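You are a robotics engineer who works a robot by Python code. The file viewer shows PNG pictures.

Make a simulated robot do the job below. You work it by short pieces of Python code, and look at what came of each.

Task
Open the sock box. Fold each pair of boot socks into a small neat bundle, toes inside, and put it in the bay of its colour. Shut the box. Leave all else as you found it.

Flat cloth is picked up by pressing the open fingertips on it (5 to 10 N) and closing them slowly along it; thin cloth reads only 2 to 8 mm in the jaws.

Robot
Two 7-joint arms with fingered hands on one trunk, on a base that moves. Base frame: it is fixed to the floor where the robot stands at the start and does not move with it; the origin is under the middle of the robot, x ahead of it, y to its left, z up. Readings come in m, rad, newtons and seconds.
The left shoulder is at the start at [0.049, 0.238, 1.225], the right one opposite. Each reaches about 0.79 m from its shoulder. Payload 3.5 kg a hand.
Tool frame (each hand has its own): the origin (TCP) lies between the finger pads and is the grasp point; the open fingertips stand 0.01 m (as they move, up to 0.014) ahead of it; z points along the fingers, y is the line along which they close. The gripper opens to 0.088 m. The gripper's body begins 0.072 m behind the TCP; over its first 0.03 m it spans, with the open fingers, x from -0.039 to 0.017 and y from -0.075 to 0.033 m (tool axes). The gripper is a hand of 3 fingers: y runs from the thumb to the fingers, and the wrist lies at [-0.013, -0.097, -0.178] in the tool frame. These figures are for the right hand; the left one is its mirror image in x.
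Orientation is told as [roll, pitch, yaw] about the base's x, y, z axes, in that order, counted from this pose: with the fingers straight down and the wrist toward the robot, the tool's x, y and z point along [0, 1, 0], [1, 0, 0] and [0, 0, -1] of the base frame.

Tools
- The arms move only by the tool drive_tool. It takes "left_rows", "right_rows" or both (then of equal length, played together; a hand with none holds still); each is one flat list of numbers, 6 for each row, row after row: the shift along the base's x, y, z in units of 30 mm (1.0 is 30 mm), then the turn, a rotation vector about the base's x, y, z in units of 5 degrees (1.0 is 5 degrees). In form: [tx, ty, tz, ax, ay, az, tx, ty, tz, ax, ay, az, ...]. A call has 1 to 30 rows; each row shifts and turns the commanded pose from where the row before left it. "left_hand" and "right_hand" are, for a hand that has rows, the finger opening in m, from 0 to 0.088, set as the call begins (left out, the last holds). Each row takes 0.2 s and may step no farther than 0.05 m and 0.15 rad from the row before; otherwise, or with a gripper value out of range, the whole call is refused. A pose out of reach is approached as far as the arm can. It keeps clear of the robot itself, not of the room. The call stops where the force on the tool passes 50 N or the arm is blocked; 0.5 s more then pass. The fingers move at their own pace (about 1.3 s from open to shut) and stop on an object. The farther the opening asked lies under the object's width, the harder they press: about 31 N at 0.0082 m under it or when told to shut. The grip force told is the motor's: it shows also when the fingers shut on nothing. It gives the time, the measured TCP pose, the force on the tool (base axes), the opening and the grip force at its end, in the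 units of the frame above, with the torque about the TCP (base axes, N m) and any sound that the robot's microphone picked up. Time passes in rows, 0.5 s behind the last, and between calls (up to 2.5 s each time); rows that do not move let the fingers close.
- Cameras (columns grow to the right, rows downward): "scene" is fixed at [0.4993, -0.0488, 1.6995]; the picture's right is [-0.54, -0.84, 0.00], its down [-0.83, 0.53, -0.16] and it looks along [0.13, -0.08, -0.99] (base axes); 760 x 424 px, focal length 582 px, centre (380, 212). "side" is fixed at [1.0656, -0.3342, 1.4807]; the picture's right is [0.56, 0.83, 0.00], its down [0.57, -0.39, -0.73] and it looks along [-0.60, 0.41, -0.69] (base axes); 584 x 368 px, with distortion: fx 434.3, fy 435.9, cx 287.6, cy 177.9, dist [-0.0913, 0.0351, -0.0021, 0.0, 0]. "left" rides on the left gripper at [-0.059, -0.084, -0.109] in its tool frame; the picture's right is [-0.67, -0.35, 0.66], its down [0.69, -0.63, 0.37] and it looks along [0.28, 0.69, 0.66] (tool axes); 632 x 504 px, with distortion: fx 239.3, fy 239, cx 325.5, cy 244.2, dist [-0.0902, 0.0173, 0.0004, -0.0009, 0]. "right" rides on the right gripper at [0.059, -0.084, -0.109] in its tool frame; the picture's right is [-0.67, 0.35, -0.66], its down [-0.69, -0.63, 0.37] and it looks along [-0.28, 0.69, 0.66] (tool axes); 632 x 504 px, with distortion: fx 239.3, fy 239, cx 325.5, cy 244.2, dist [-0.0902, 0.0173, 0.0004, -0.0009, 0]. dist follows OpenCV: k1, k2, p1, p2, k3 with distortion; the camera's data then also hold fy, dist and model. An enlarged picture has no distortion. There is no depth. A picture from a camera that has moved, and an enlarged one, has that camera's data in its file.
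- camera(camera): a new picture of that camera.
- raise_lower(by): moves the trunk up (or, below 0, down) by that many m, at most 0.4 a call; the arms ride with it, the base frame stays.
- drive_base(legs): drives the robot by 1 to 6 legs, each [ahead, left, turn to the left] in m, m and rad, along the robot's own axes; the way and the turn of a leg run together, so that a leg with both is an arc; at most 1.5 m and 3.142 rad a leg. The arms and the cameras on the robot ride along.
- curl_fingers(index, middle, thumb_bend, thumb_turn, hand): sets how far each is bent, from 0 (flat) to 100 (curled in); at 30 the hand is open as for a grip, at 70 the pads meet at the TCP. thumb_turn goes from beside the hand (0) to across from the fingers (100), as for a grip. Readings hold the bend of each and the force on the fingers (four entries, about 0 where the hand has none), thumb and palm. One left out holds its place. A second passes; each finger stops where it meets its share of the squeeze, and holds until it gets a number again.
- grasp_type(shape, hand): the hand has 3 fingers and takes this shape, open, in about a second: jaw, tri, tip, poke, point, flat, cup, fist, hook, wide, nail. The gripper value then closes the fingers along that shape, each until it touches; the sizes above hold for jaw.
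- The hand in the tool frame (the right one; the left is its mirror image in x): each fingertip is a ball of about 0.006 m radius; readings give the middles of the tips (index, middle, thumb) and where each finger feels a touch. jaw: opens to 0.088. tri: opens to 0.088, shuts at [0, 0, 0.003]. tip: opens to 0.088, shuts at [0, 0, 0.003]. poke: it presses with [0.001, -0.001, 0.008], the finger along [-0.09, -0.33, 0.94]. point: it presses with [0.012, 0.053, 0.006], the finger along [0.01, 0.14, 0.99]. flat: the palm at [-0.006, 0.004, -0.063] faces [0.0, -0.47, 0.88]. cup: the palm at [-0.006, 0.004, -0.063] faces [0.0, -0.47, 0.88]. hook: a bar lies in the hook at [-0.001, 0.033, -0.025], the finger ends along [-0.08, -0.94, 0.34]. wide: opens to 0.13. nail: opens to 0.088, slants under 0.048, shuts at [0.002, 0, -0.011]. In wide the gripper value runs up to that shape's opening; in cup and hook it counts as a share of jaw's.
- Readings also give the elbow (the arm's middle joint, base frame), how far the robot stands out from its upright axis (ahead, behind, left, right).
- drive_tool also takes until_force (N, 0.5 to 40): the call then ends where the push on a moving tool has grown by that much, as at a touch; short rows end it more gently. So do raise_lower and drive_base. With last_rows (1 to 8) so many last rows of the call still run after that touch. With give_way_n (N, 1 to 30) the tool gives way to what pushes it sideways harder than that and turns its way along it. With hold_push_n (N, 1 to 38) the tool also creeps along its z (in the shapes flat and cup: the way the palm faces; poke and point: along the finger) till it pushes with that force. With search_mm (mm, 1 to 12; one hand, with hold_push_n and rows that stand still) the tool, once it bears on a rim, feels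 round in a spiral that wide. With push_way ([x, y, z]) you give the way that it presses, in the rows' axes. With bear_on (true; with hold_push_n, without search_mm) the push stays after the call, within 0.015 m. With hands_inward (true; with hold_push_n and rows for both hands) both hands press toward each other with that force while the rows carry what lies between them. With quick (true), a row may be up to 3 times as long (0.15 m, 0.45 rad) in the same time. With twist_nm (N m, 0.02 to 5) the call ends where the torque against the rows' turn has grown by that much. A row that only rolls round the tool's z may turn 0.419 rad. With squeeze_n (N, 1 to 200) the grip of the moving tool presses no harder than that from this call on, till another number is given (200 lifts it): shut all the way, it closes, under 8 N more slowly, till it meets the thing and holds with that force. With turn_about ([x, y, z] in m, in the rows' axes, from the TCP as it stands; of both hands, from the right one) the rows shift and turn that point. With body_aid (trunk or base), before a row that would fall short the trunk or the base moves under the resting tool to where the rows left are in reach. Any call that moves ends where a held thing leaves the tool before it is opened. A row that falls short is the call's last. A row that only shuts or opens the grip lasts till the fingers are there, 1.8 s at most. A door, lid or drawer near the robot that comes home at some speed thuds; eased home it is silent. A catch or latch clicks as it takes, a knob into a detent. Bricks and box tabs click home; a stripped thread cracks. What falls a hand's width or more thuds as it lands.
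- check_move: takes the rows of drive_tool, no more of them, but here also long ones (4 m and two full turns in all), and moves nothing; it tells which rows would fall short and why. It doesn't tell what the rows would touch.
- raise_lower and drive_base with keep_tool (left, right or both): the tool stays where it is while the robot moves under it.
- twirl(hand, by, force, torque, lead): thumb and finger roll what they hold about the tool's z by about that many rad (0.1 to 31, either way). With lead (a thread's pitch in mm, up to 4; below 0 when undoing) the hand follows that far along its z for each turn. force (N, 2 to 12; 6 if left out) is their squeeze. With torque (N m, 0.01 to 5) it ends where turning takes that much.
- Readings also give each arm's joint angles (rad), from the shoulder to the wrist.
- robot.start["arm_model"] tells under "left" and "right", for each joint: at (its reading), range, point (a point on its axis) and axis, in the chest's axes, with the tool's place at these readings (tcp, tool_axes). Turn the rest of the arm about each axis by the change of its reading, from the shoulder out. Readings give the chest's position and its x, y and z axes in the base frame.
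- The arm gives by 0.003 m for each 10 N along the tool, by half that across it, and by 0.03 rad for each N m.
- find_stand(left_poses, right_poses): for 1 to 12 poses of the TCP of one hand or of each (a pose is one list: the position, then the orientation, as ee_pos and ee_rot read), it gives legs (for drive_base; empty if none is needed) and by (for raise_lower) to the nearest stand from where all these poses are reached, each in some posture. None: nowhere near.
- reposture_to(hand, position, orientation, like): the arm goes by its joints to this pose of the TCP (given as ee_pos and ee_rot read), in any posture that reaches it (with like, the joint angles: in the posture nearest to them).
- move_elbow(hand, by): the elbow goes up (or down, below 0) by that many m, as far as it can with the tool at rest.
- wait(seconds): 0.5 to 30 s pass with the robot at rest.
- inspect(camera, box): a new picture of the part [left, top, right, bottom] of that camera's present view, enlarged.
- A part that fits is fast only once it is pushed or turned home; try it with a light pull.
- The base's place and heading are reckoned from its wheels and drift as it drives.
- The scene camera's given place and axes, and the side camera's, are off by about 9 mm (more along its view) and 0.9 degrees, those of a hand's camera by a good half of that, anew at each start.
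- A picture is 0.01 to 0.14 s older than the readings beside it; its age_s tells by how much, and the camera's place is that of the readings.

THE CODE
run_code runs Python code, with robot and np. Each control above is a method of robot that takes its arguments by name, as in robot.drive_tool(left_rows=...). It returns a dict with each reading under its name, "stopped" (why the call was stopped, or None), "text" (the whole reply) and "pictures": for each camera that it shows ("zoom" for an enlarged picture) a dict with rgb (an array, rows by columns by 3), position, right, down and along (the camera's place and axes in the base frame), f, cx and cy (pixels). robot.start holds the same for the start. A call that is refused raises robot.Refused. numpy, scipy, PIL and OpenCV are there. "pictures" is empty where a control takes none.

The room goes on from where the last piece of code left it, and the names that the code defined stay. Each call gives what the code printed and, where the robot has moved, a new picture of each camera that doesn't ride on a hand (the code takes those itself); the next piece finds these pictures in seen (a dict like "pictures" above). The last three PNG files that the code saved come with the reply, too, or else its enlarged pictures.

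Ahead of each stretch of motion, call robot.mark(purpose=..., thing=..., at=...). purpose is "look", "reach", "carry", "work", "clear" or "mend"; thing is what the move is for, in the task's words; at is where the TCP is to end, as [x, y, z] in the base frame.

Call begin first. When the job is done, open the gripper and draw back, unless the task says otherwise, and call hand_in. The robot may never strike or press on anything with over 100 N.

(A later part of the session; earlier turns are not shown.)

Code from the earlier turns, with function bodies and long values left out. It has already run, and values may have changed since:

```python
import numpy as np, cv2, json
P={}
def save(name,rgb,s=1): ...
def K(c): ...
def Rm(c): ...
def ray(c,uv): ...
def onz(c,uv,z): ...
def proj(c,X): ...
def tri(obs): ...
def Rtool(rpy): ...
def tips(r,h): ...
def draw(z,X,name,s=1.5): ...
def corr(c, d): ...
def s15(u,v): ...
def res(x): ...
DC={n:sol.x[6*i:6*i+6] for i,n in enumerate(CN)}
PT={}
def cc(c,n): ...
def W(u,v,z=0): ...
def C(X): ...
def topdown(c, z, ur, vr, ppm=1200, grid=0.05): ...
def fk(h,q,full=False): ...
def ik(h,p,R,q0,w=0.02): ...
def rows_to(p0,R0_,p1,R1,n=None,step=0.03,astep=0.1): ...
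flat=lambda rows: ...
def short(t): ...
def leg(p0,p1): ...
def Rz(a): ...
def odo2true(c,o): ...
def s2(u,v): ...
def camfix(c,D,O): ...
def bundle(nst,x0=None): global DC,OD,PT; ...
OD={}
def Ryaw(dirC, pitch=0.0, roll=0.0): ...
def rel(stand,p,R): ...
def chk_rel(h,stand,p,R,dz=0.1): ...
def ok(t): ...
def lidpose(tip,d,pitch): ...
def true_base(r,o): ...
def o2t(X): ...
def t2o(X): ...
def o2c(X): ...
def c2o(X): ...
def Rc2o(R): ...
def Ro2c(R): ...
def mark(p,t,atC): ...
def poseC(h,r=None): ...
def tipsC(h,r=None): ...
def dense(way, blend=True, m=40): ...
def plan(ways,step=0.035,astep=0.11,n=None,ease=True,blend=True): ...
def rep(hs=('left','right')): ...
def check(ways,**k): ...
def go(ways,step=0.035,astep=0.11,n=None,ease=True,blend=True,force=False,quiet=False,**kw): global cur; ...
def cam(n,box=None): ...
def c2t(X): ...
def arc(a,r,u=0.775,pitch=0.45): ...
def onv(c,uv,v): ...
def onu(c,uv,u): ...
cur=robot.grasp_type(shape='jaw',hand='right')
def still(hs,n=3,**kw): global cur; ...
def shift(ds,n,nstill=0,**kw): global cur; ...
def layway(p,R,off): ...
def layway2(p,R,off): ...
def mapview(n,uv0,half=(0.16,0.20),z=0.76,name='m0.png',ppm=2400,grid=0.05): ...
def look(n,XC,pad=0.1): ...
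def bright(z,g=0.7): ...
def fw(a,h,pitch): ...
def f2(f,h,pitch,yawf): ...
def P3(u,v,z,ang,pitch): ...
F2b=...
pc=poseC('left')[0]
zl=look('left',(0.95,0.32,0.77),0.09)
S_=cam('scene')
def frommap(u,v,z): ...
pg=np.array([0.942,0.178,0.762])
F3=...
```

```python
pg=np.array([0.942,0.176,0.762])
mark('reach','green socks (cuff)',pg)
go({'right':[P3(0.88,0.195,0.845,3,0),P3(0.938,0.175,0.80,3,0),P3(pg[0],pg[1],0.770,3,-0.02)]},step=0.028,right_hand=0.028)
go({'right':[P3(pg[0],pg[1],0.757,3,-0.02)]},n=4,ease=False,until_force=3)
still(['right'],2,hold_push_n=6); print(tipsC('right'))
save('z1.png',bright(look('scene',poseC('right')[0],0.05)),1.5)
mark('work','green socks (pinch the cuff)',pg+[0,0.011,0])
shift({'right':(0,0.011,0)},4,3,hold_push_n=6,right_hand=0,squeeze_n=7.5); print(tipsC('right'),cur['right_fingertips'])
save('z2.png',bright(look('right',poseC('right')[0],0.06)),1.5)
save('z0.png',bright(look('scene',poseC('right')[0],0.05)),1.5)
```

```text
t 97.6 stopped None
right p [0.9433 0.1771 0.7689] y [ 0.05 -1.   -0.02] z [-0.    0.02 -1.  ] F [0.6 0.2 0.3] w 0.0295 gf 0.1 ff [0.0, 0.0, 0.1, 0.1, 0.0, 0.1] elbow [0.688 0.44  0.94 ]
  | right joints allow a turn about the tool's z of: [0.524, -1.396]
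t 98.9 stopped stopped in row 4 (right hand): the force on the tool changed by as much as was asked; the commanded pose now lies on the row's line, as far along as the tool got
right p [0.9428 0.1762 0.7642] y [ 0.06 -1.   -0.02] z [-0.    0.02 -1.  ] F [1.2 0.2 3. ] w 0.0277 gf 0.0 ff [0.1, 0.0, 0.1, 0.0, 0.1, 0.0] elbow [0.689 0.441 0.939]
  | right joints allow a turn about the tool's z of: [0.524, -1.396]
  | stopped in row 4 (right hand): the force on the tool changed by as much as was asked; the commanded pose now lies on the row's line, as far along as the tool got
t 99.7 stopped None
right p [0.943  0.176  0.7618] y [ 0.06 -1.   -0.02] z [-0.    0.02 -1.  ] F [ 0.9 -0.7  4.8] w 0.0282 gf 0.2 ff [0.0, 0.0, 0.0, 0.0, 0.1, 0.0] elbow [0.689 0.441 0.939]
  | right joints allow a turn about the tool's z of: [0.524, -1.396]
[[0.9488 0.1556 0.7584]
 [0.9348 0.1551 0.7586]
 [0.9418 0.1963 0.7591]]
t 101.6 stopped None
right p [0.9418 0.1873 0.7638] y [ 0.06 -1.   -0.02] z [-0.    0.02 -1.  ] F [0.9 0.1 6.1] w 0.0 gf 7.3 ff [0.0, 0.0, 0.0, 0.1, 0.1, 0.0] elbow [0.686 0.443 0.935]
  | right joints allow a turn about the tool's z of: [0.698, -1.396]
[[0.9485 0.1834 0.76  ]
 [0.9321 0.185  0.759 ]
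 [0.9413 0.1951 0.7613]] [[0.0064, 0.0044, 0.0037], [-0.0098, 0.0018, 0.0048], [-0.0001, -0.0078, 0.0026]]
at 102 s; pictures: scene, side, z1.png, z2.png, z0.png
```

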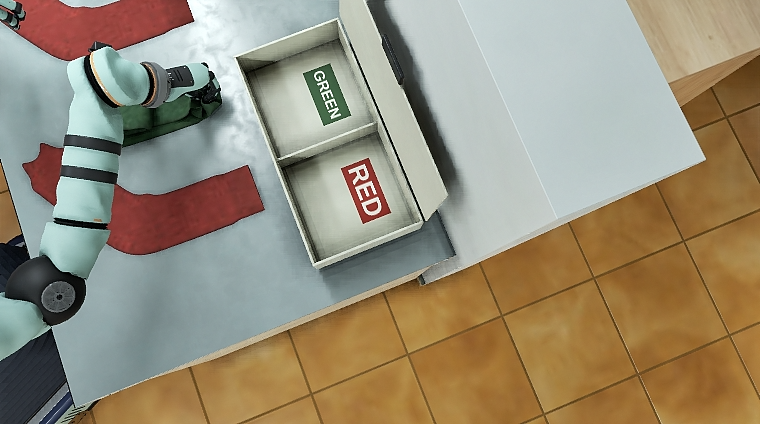

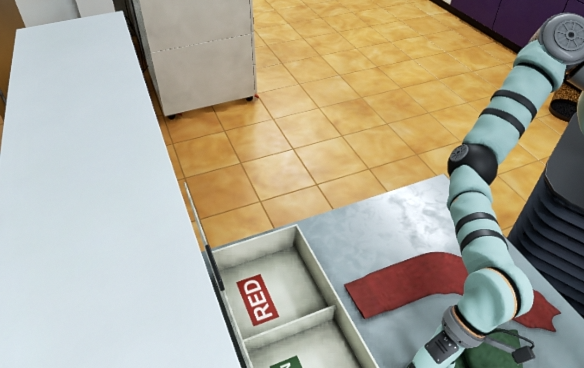

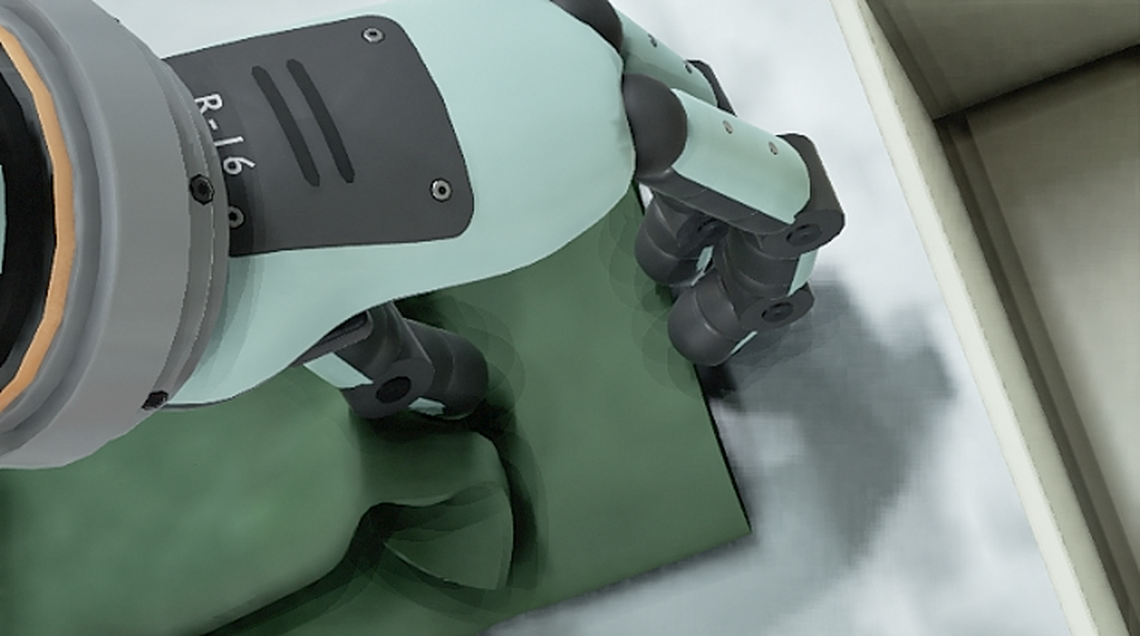

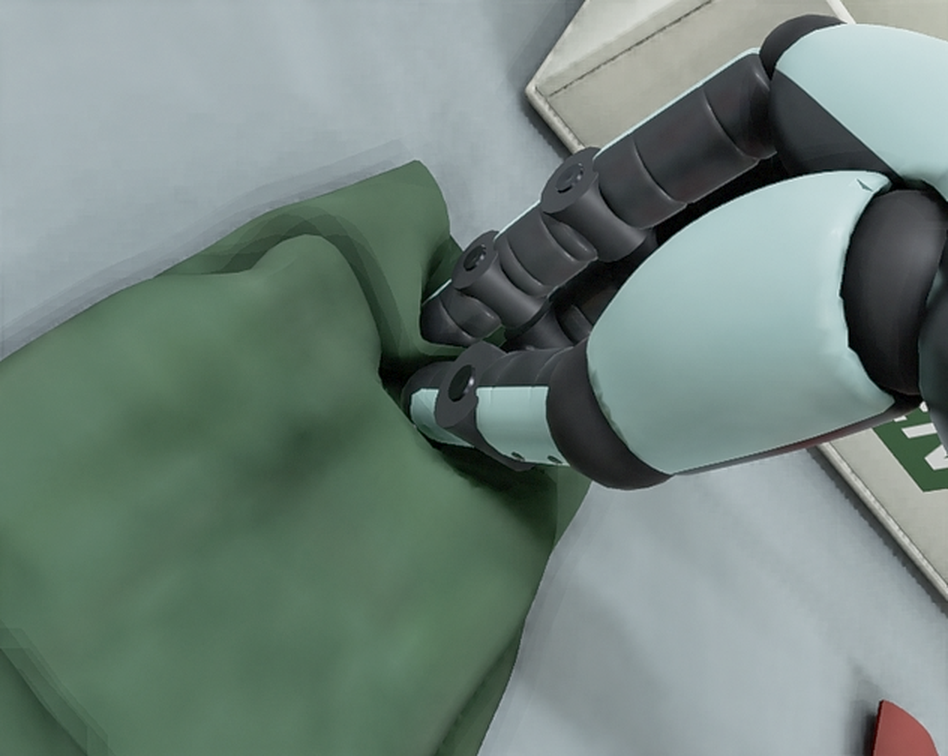

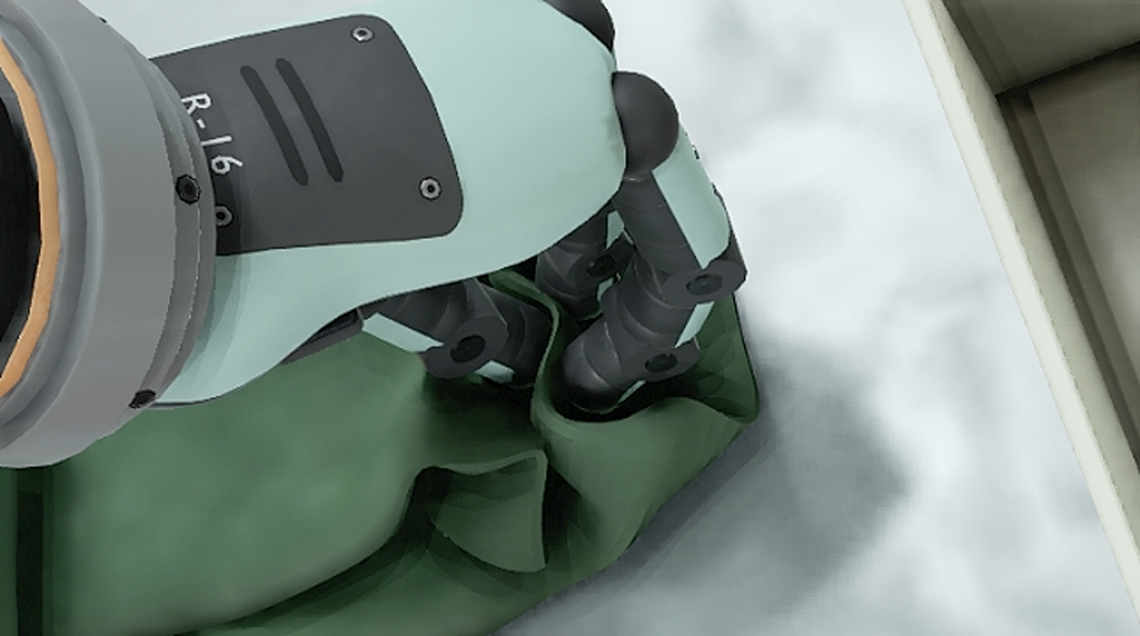

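```python
F3=[P3(0.942,0.191,0.780,3,0.0),P3(0.943,0.204,0.803,3,0.12),P3(0.946,0.235,0.826,3,0.3),P3(0.950,0.275,0.830,3,0.5),P3(0.953,0.305,0.820,3,0.62),P3(0.954,0.318,0.808,3,0.68)]
mark('work','green socks (fold the cuffs over the roll)',F3[-1][0])
go({'right':F3[:3]},step=0.014,astep=0.08,right_hand=0,squeeze_n=20)
pc=poseC('right')[0]
save('z2.png',bright(look('right',pc-[0,0,0.02],0.08)),1.5)
save('z1.png',bright(look('left',pc-[0,-0.03,0.03],0.08)),1.5)
save('z0.png',bright(look('scene',pc-[0,0,0.02],0.07)),1.5)
```

```text
t 103.8 stopped None
right p [0.9466 0.2339 0.8213] y [ 0.05 -0.96  0.29] z [ 0.02 -0.29 -0.96] F [-0.3 -0.7  0.2] w 0.0 gf 20.4 ff [0.1, 0.0, 0.0, 0.0, 0.0, 0.0] elbow [0.66  0.466 0.894]
  | right joints allow a turn about the tool's z of: [1.396, -2.793]
at 104 s; pictures: scene, side, z2.png, z1.png, z0.png
```

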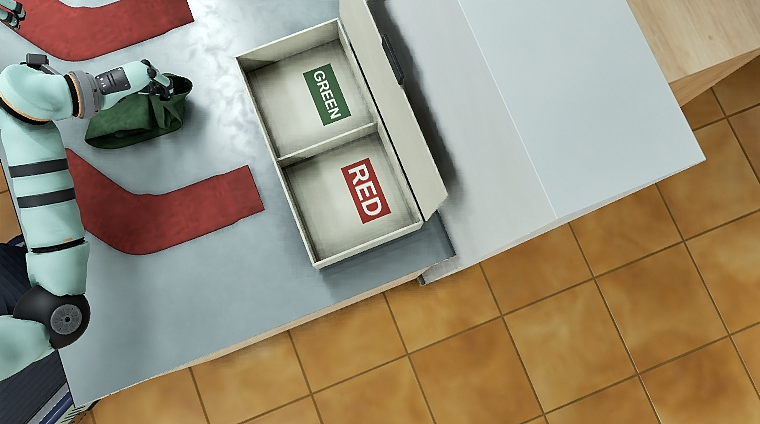

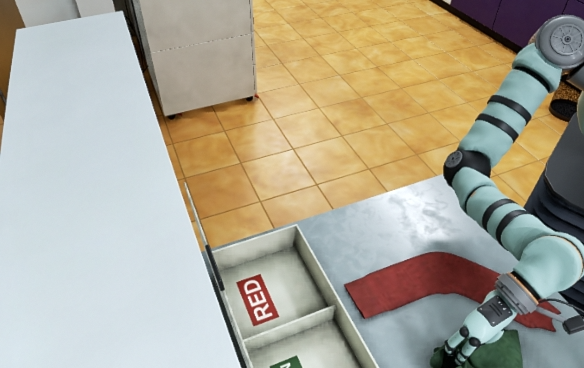

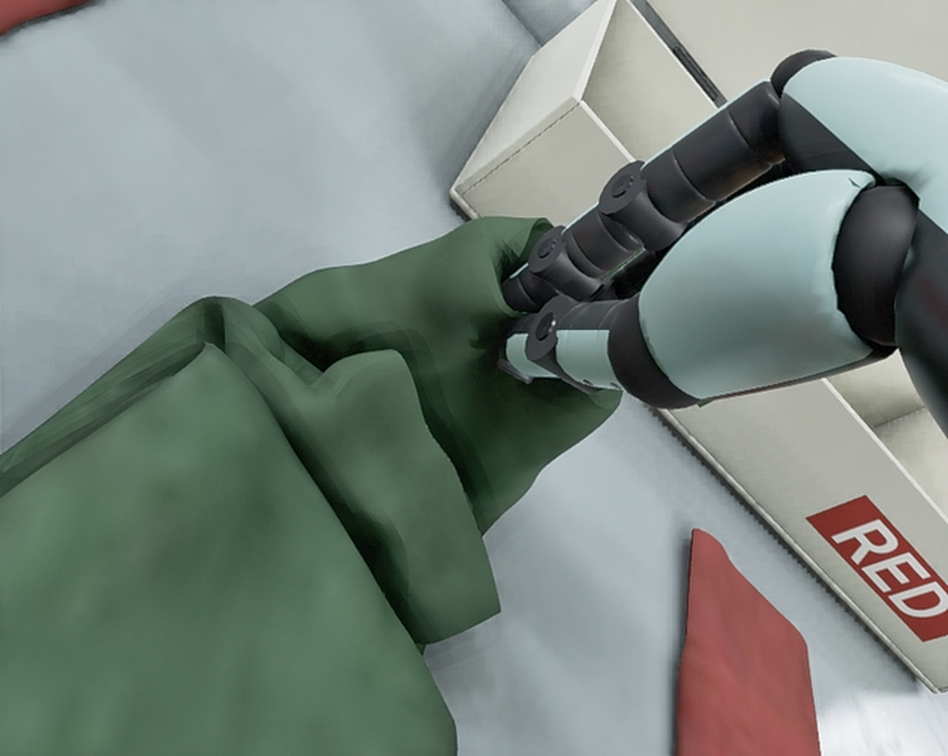

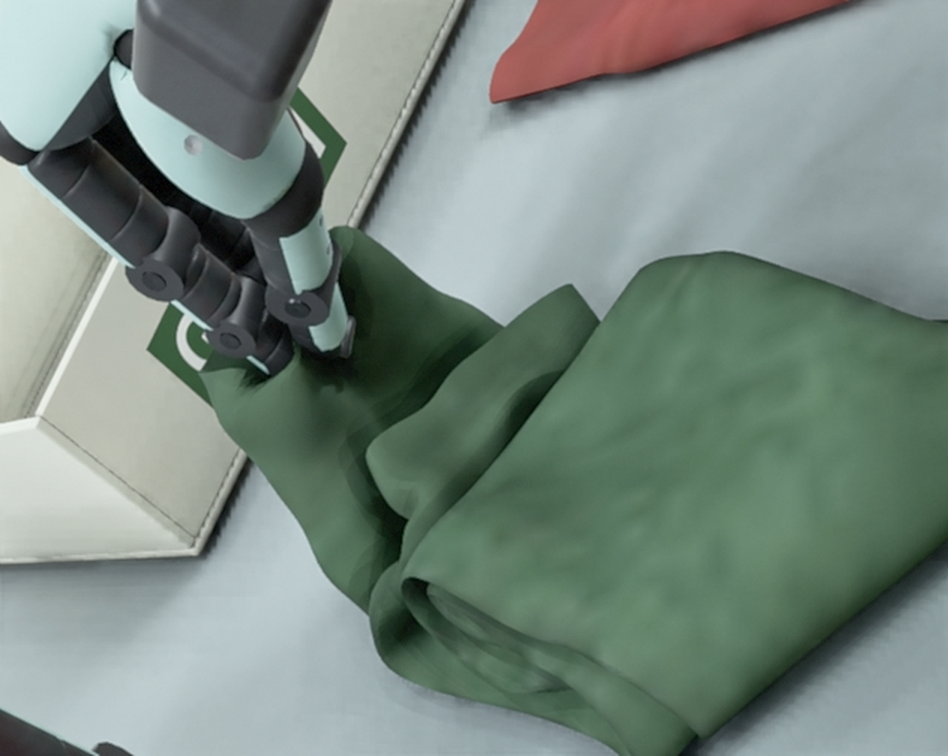

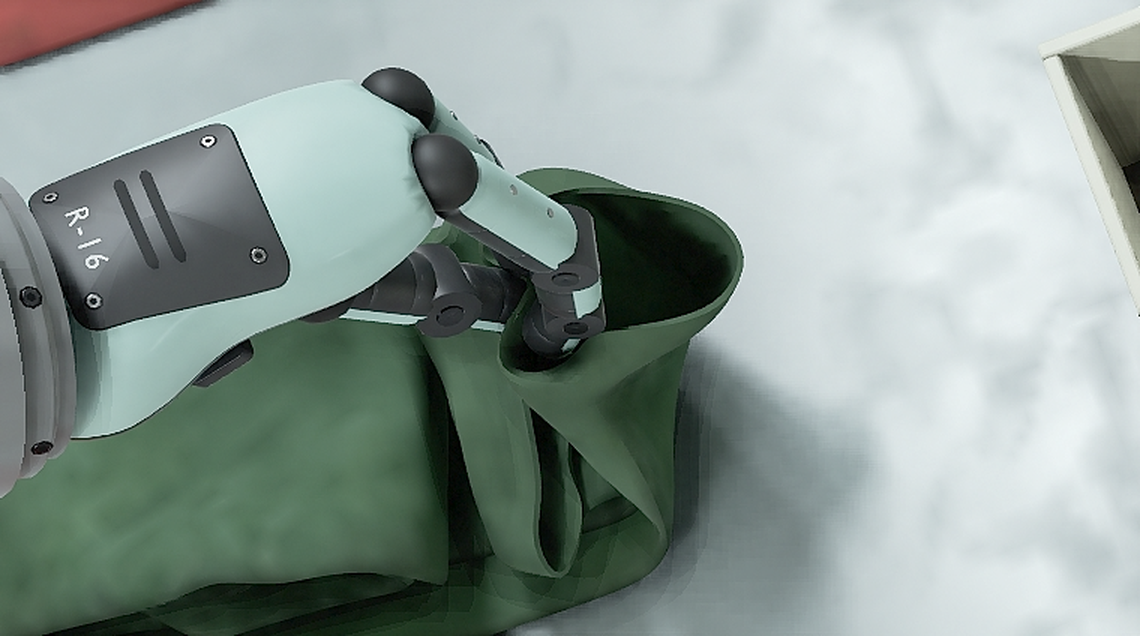

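```python
F3b=[P3(0.949,0.262,0.838,3,0.42),P3(0.952,0.295,0.836,3,0.55),P3(0.954,0.322,0.824,3,0.64),P3(0.955,0.338,0.809,3,0.68)]
print(check({'right':F3b}))
go({'right':F3b},step=0.014,astep=0.08)
pc=poseC('right')[0]
save('z2.png',bright(look('right',pc-[0,0,0.02],0.08)),1.5)
save('z1.png',bright(look('left',pc-[0,0.02,0.02],0.08)),1.5)
save('z0.png',bright(look('scene',pc-[0,0.02,0.02],0.07)),1.5)
```

```text
every row is in reach
t 106.7 stopped None
right p [0.9526 0.3399 0.812 ] y [ 0.04 -0.78  0.63] z [ 0.04 -0.63 -0.78] F [0.  0.4 0.4] w 0.0 gf 19.6 ff [0.1, 0.0, 0.1, 0.1, 0.1, 0.0] elbow [0.646 0.519 0.845]
  | right joints allow a turn about the tool's z of: [0.873, -6.283]
at 107 s; pictures: scene, side, z2.png, z1.png, z0.png
```

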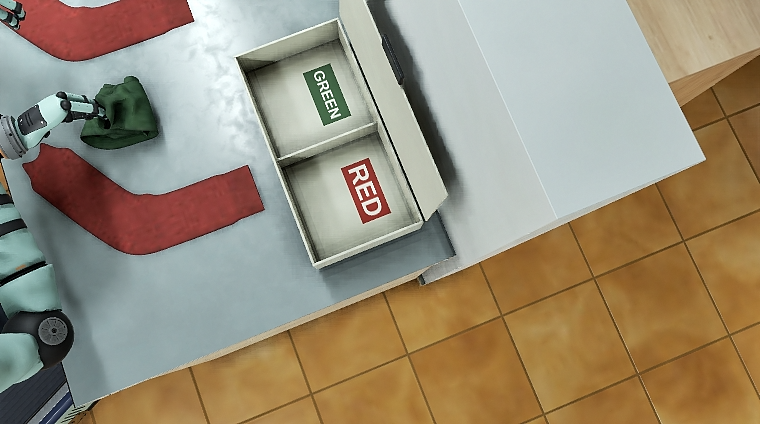

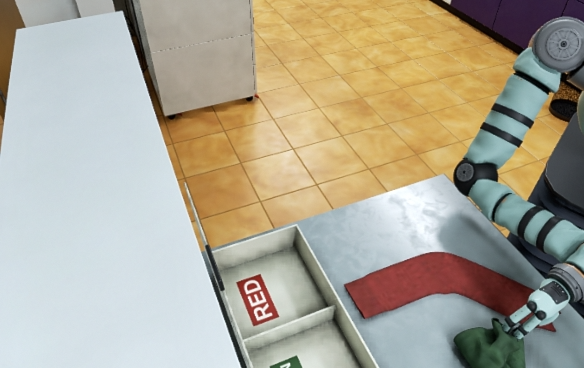

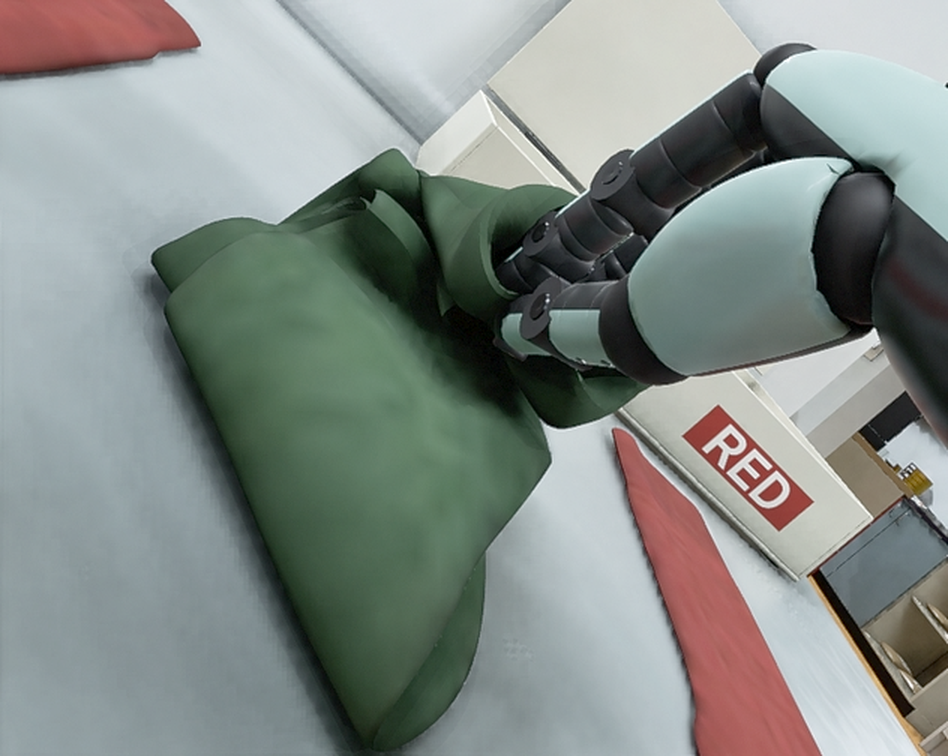

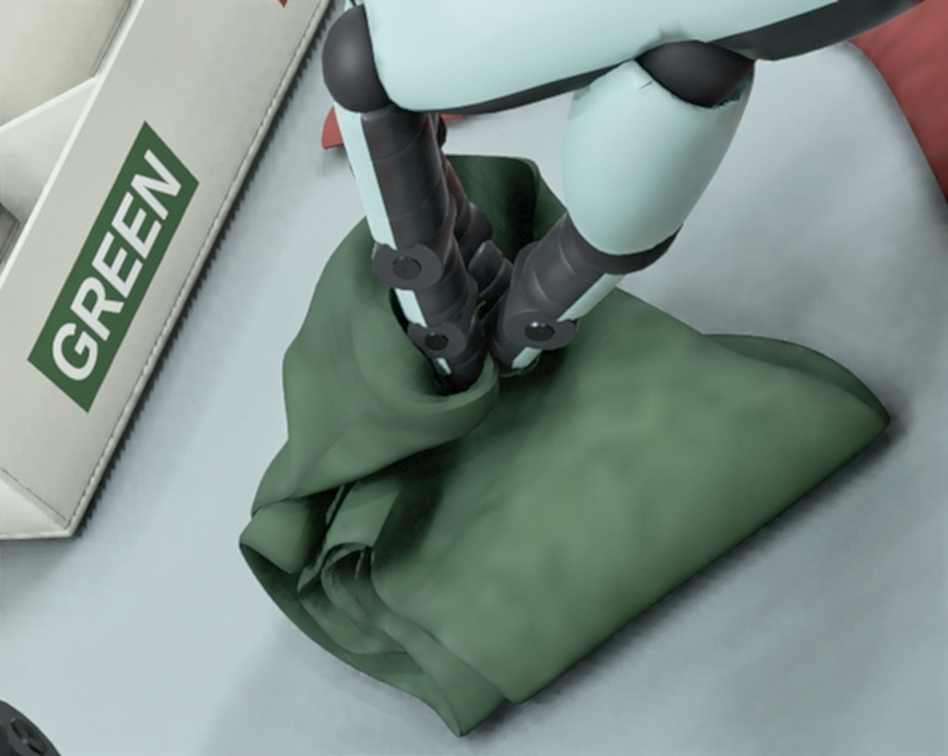

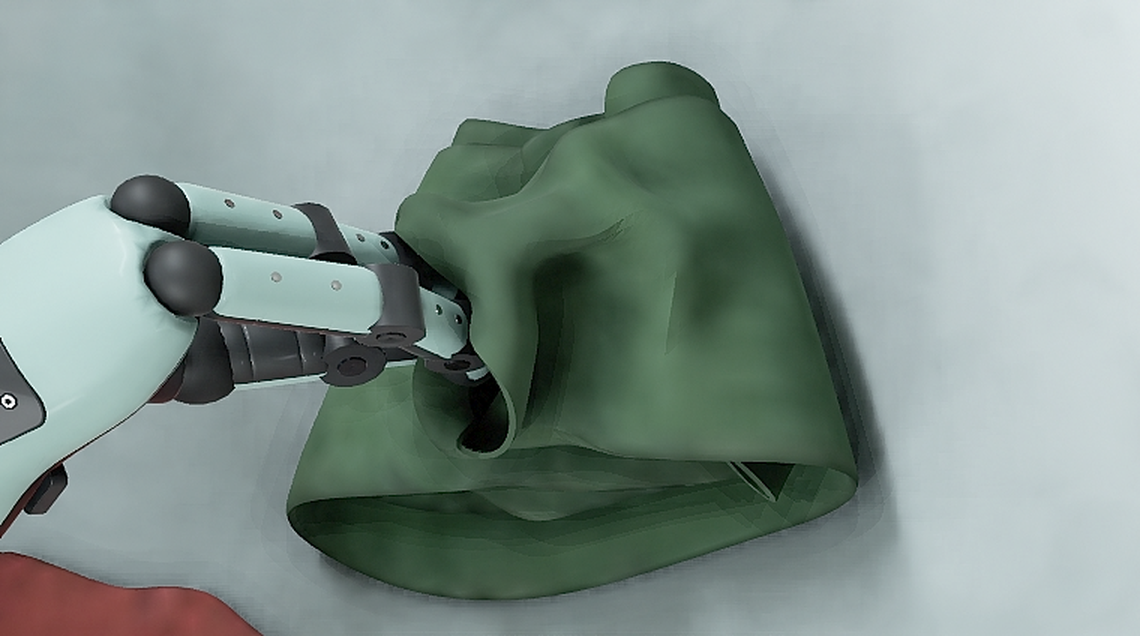

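```python
go({'right':[P3(0.953,0.346,0.804,3,0.70)]},n=2,ease=False,quiet=True)
mark('clear','green socks (let the cuff go)',(0.90,0.40,0.86))
go({'right':[P3(0.953,0.349,0.805,3,0.70)]},n=2,ease=False,right_hand=0.012,quiet=True)
go({'right':[P3(0.953,0.372,0.812,3,0.70),P3(0.95,0.392,0.825,3,0.66),P3(0.90,0.385,0.86,10,0.45)]},step=0.02)
mapview('scene',(0.95,0.31),(0.09,0.11),0.78,ppm=4000)
save('z1.png',bright(look('left',(0.955,0.32,0.78),0.07)),1.5)
save('z2.png',bright(look('right',(0.955,0.32,0.78),0.07)),1.5)
```

```text
t 110.5 stopped None
right p [0.9007 0.3842 0.86  ] y [ 0.16 -0.89  0.43] z [ 0.08 -0.42 -0.9 ] F [0.4 0.1 0. ] w 0.0119 gf 0.0 ff [0.0, 0.0, 0.0, 0.0, 0.0, 0.0] elbow [0.618 0.539 0.826]
  | right joints allow a turn about the tool's z of: [0.698, -6.109]
at 111 s; pictures: scene, side, m0.png, z1.png, z2.png
```

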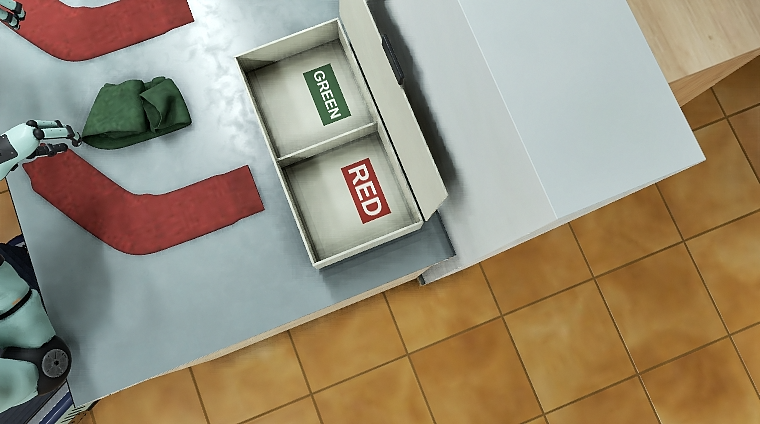

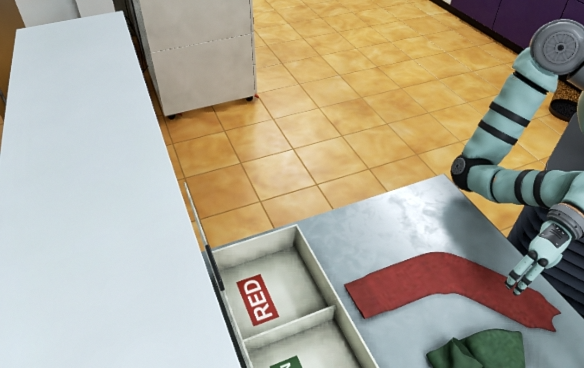

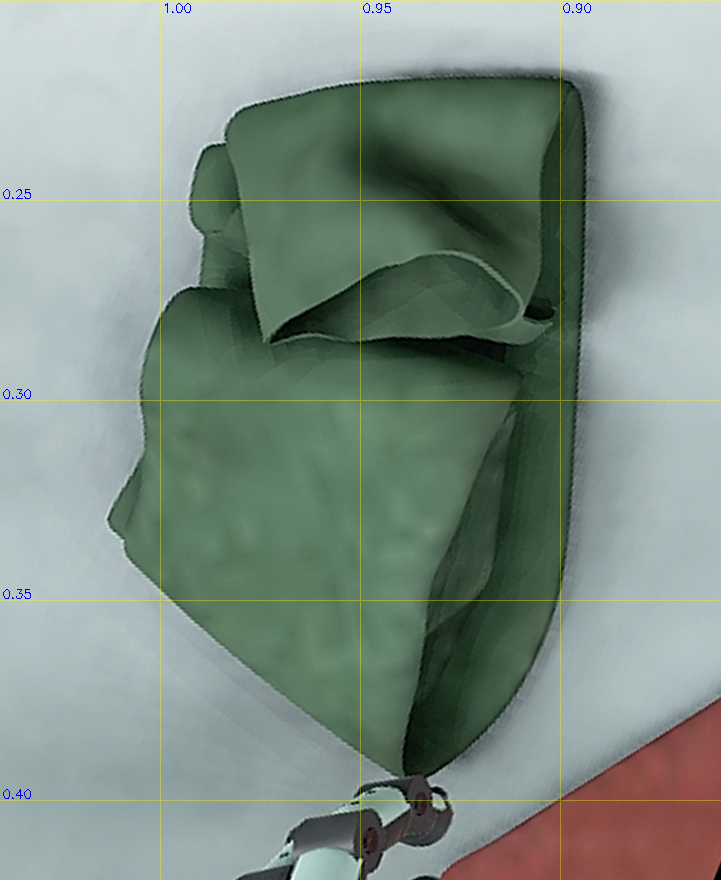

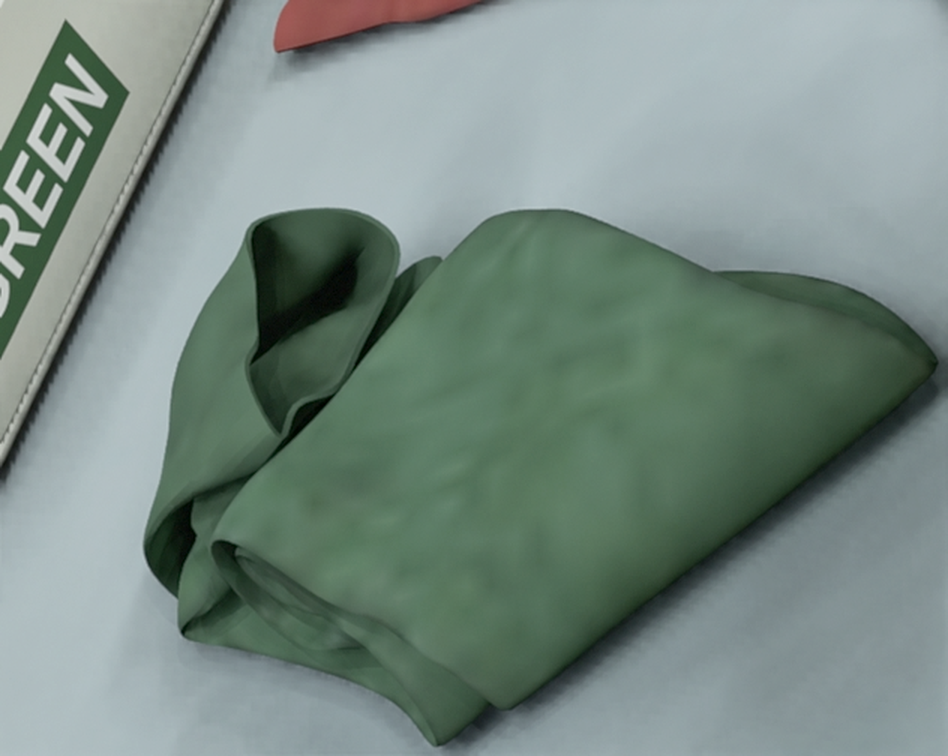

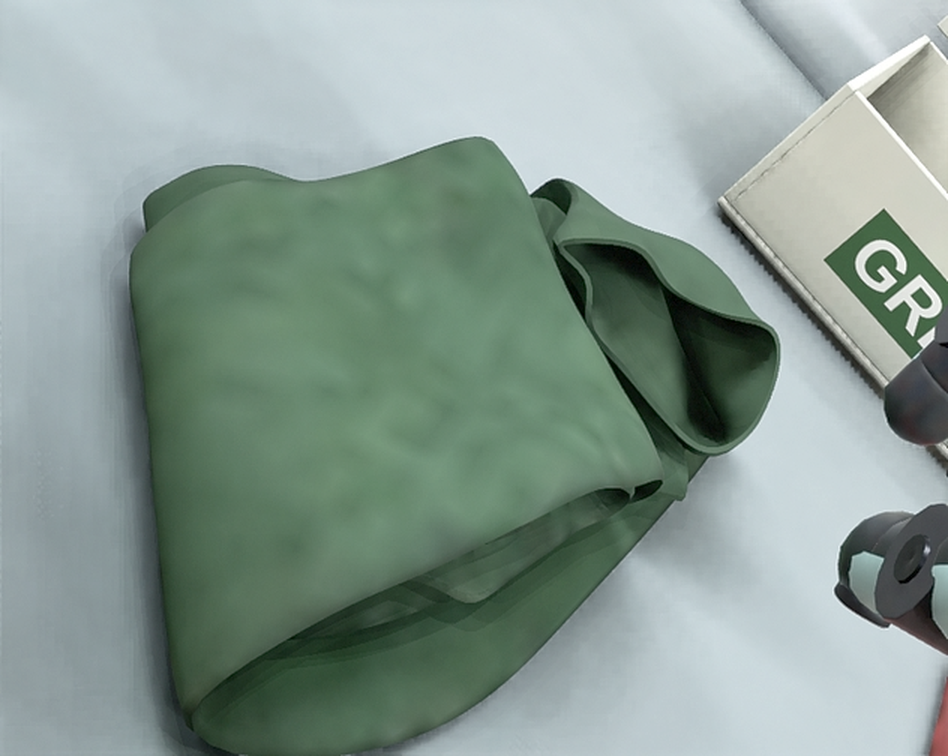

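```python
sd0=camfix(P['side'],DC,OD)
for uv in [(238,50),(240,80),(243,130),(246,170),(248,205)]:
    d=ray(sd0,uv); o=sd0['position']; t=-((o[:2]-np.array([-0.0033,-0.0012]))@d[:2])/(d[:2]@d[:2]); X=o+t*d
    print(uv,X,np.linalg.norm(X[:2]-np.array([-0.0033,-0.0012])),np.degrees(np.arctan2(X[1],X[0])))
save('z0.png',P['side']['rgb'][:260,100:300],4)
print(cur['chest position'],cur['chest axes'],cur['trunk travel left (down, up)'],cur['stands out'])
for h in ['left','right']:
    p,R,pp,ax=fk(h,cur[h+'_joint angles'],True); print(h,o2c(np.array(cur['chest position'])+pp@np.array(cur['chest axes']))[[1,3,5]])
```

```text
(238, 50) [0.0838 0.1694 0.9184] 0.19160191331371987 63.67017593101041
(240, 80) [0.0832 0.1686 0.8253] 0.19053831291848924 63.73042373709673
(243, 130) [0.0812 0.1659 0.6472] 0.18723397714485643 63.91788976819467
(246, 170) [0.0804 0.1648 0.4782] 0.18588723758086956 63.994426296912245
(248, 205) [0.0781 0.1616 0.3047] 0.1820309271732671 64.21403045216773
[0.9192, 0.657, 1.0935] [[0.2496, -0.9451, -0.2107], [0.9668, 0.2555, -0.0006], [0.0544, -0.2036, 0.9776]] [-0.173, 0.281] [0.606, 0.25, 0.472, 0.357]
left [[1.0237 0.897  1.0923]
 [1.2674 0.7627 0.9738]
 [1.18   0.5002 1.0513]]
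right [[0.5949 0.6886 1.0881]
 [0.6185 0.5398 0.8258]
 [0.8598 0.5462 0.9818]]
at 111 s; pictures: z0.png
```

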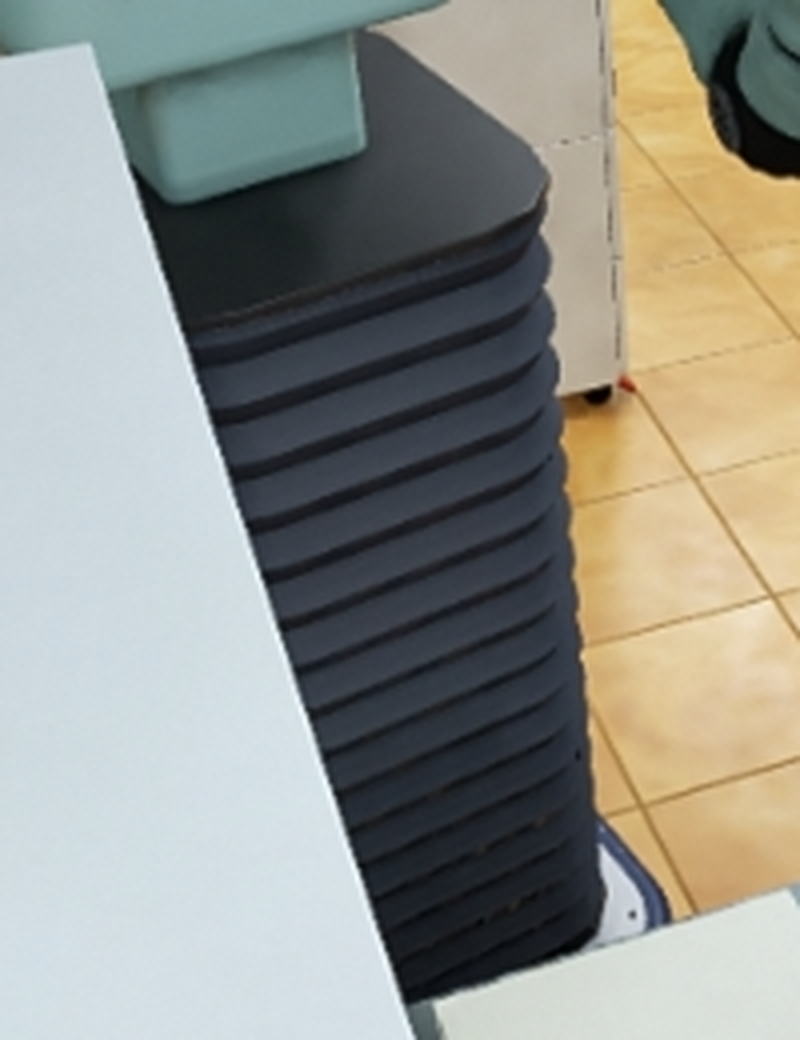

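```python
b0_=true_base(cur,OD[2]); g=list(W(0.898,0.864)[:2])+[b0_[2]]
L=leg(b0_,g); print(L)
mark('reach','green socks and green bay (step along the counter)',poseC('right')[0]+[0.13,-0.01,0])
cur=robot.drive_base(legs=[L]); OD[3]=OD[2].copy(); ST=3; rep()
for c in ['left','right']:
    P[c+'3']=robot.camera(camera=c)['pictures'][c]; P[c+'3'].update(cam=c,st=3)
    draw(camfix(P[c+'3'],DC,OD),np.array([PT[k] for k in ['lidFF','r1toeA','r1toeB','r1cuffN','r1cuffF','botFN']]),c+'.png',2)
```

```text
[0.06458668297434035, 0.11521834624071689, 0.0]
t 113.8 stopped stopped in leg 1: the robot was blocked (the scanner: something stands in the base's way); the commanded pose is now the measured one
left p [1.138  0.4191 0.8715] y [-0.5  -0.87  0.  ] z [-0.  0. -1.] F [ 0.1 -0.7 -0.1] w 0.04 gf 0.1 ff [0.0, 0.0, 0.0, 0.1, 0.1, 0.0] elbow [1.283 0.761 0.975]
right p [0.92   0.3842 0.8611] y [ 0.16 -0.89  0.43] z [ 0.08 -0.42 -0.9 ] F [ 0.1  0.7 -0.4] w 0.0119 gf 0.1 ff [0.0, 0.0, 0.1, 0.1, 0.1, 0.0] elbow [0.634 0.539 0.823]
  | stops so far: 1
  | stopped in leg 1: the robot was blocked (the scanner: something stands in the base's way); the commanded pose is now the measured one
at 114 s; pictures: scene, side, left.png, right.png
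```

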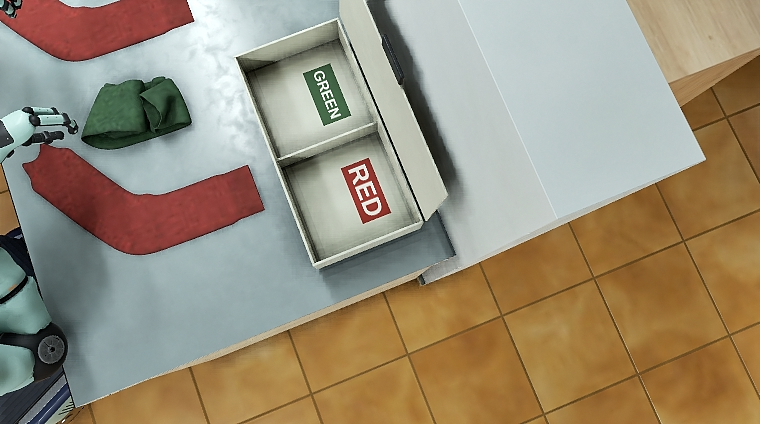

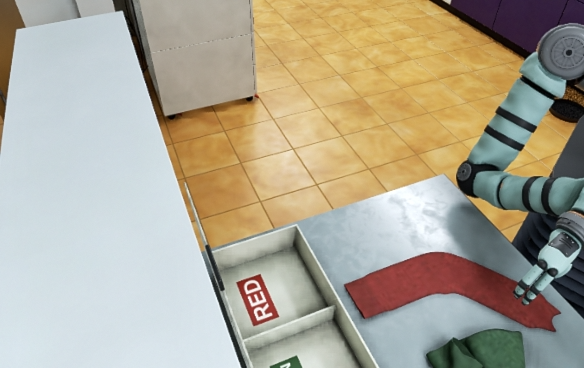

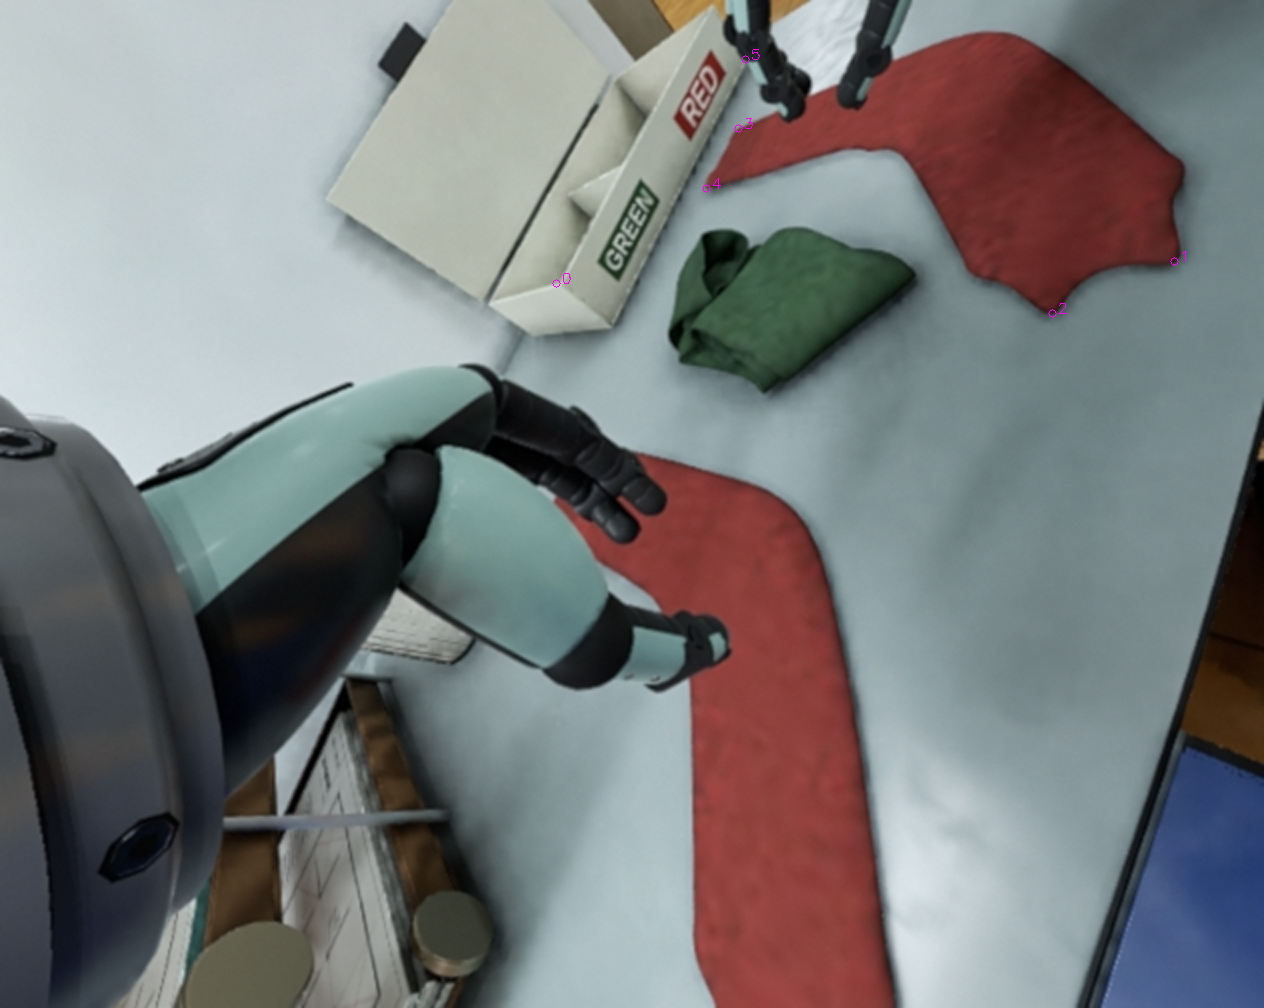

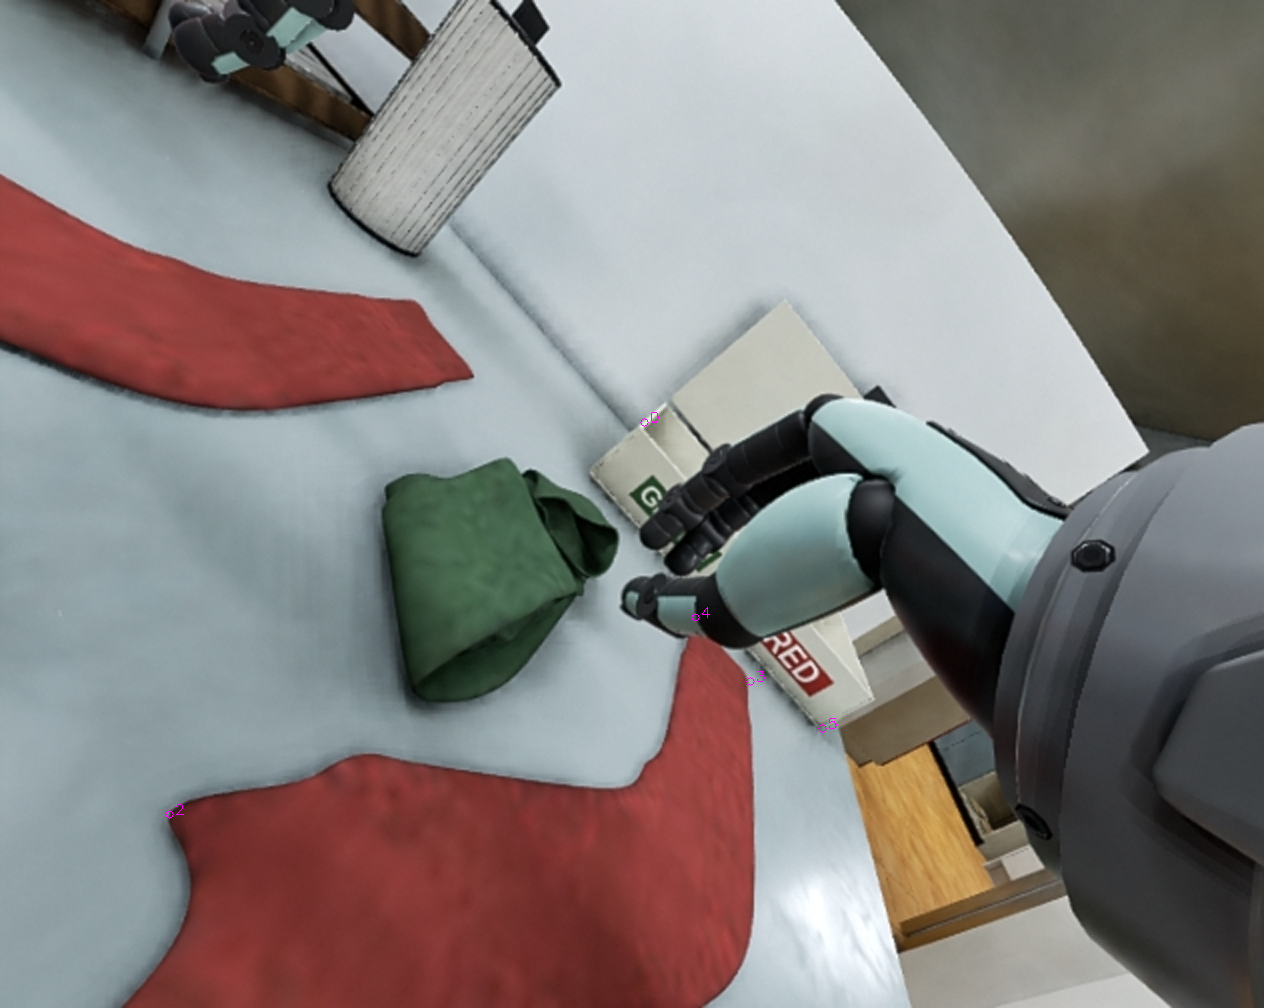

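```python
w1=[P3(0.938,0.33,0.84,4,0.35),P3(0.938,0.293,0.812,4,0.3),P3(0.938,0.283,0.797,4,0.3)]
w2=[P3(0.938,0.268,0.787,4,0.3),P3(0.939,0.24,0.785,4,0.3),P3(0.940,0.205,0.781,4,0.28),P3(0.941,0.168,0.776,4,0.25)]
print(check({'right':w1+w2}))
mark('mend','green socks (lay the cuffs out flat again)',w2[-1][0])
go({'right':w1},step=0.022,right_hand=0.004,quiet=True)
save('z0.png',bright(look('left',(0.95,0.28,0.78),0.07)),1.5)
go({'right':w2},step=0.013)
save('z1.png',bright(look('left',(0.95,0.23,0.78),0.09)),1.5)
save('z2.png',bright(look('scene',(0.95,0.21,0.78),0.08)),1.5)
```

```text
every row is in reach
t 118.9 stopped None
right p [0.9415 0.1658 0.7744] y [ 0.07 -0.97  0.25] z [ 0.02 -0.25 -0.97] F [-0.7 -0.4 -0.1] w 0.0043 gf 0.0 ff [0.0, 0.1, 0.0, 0.0, 0.1, 0.0] elbow [0.666 0.444 0.913]
  | right joints allow a turn about the tool's z of: [1.047, -1.92]
  | stops so far: 1
at 119 s; pictures: scene, side, z0.png, z1.png, z2.png
```

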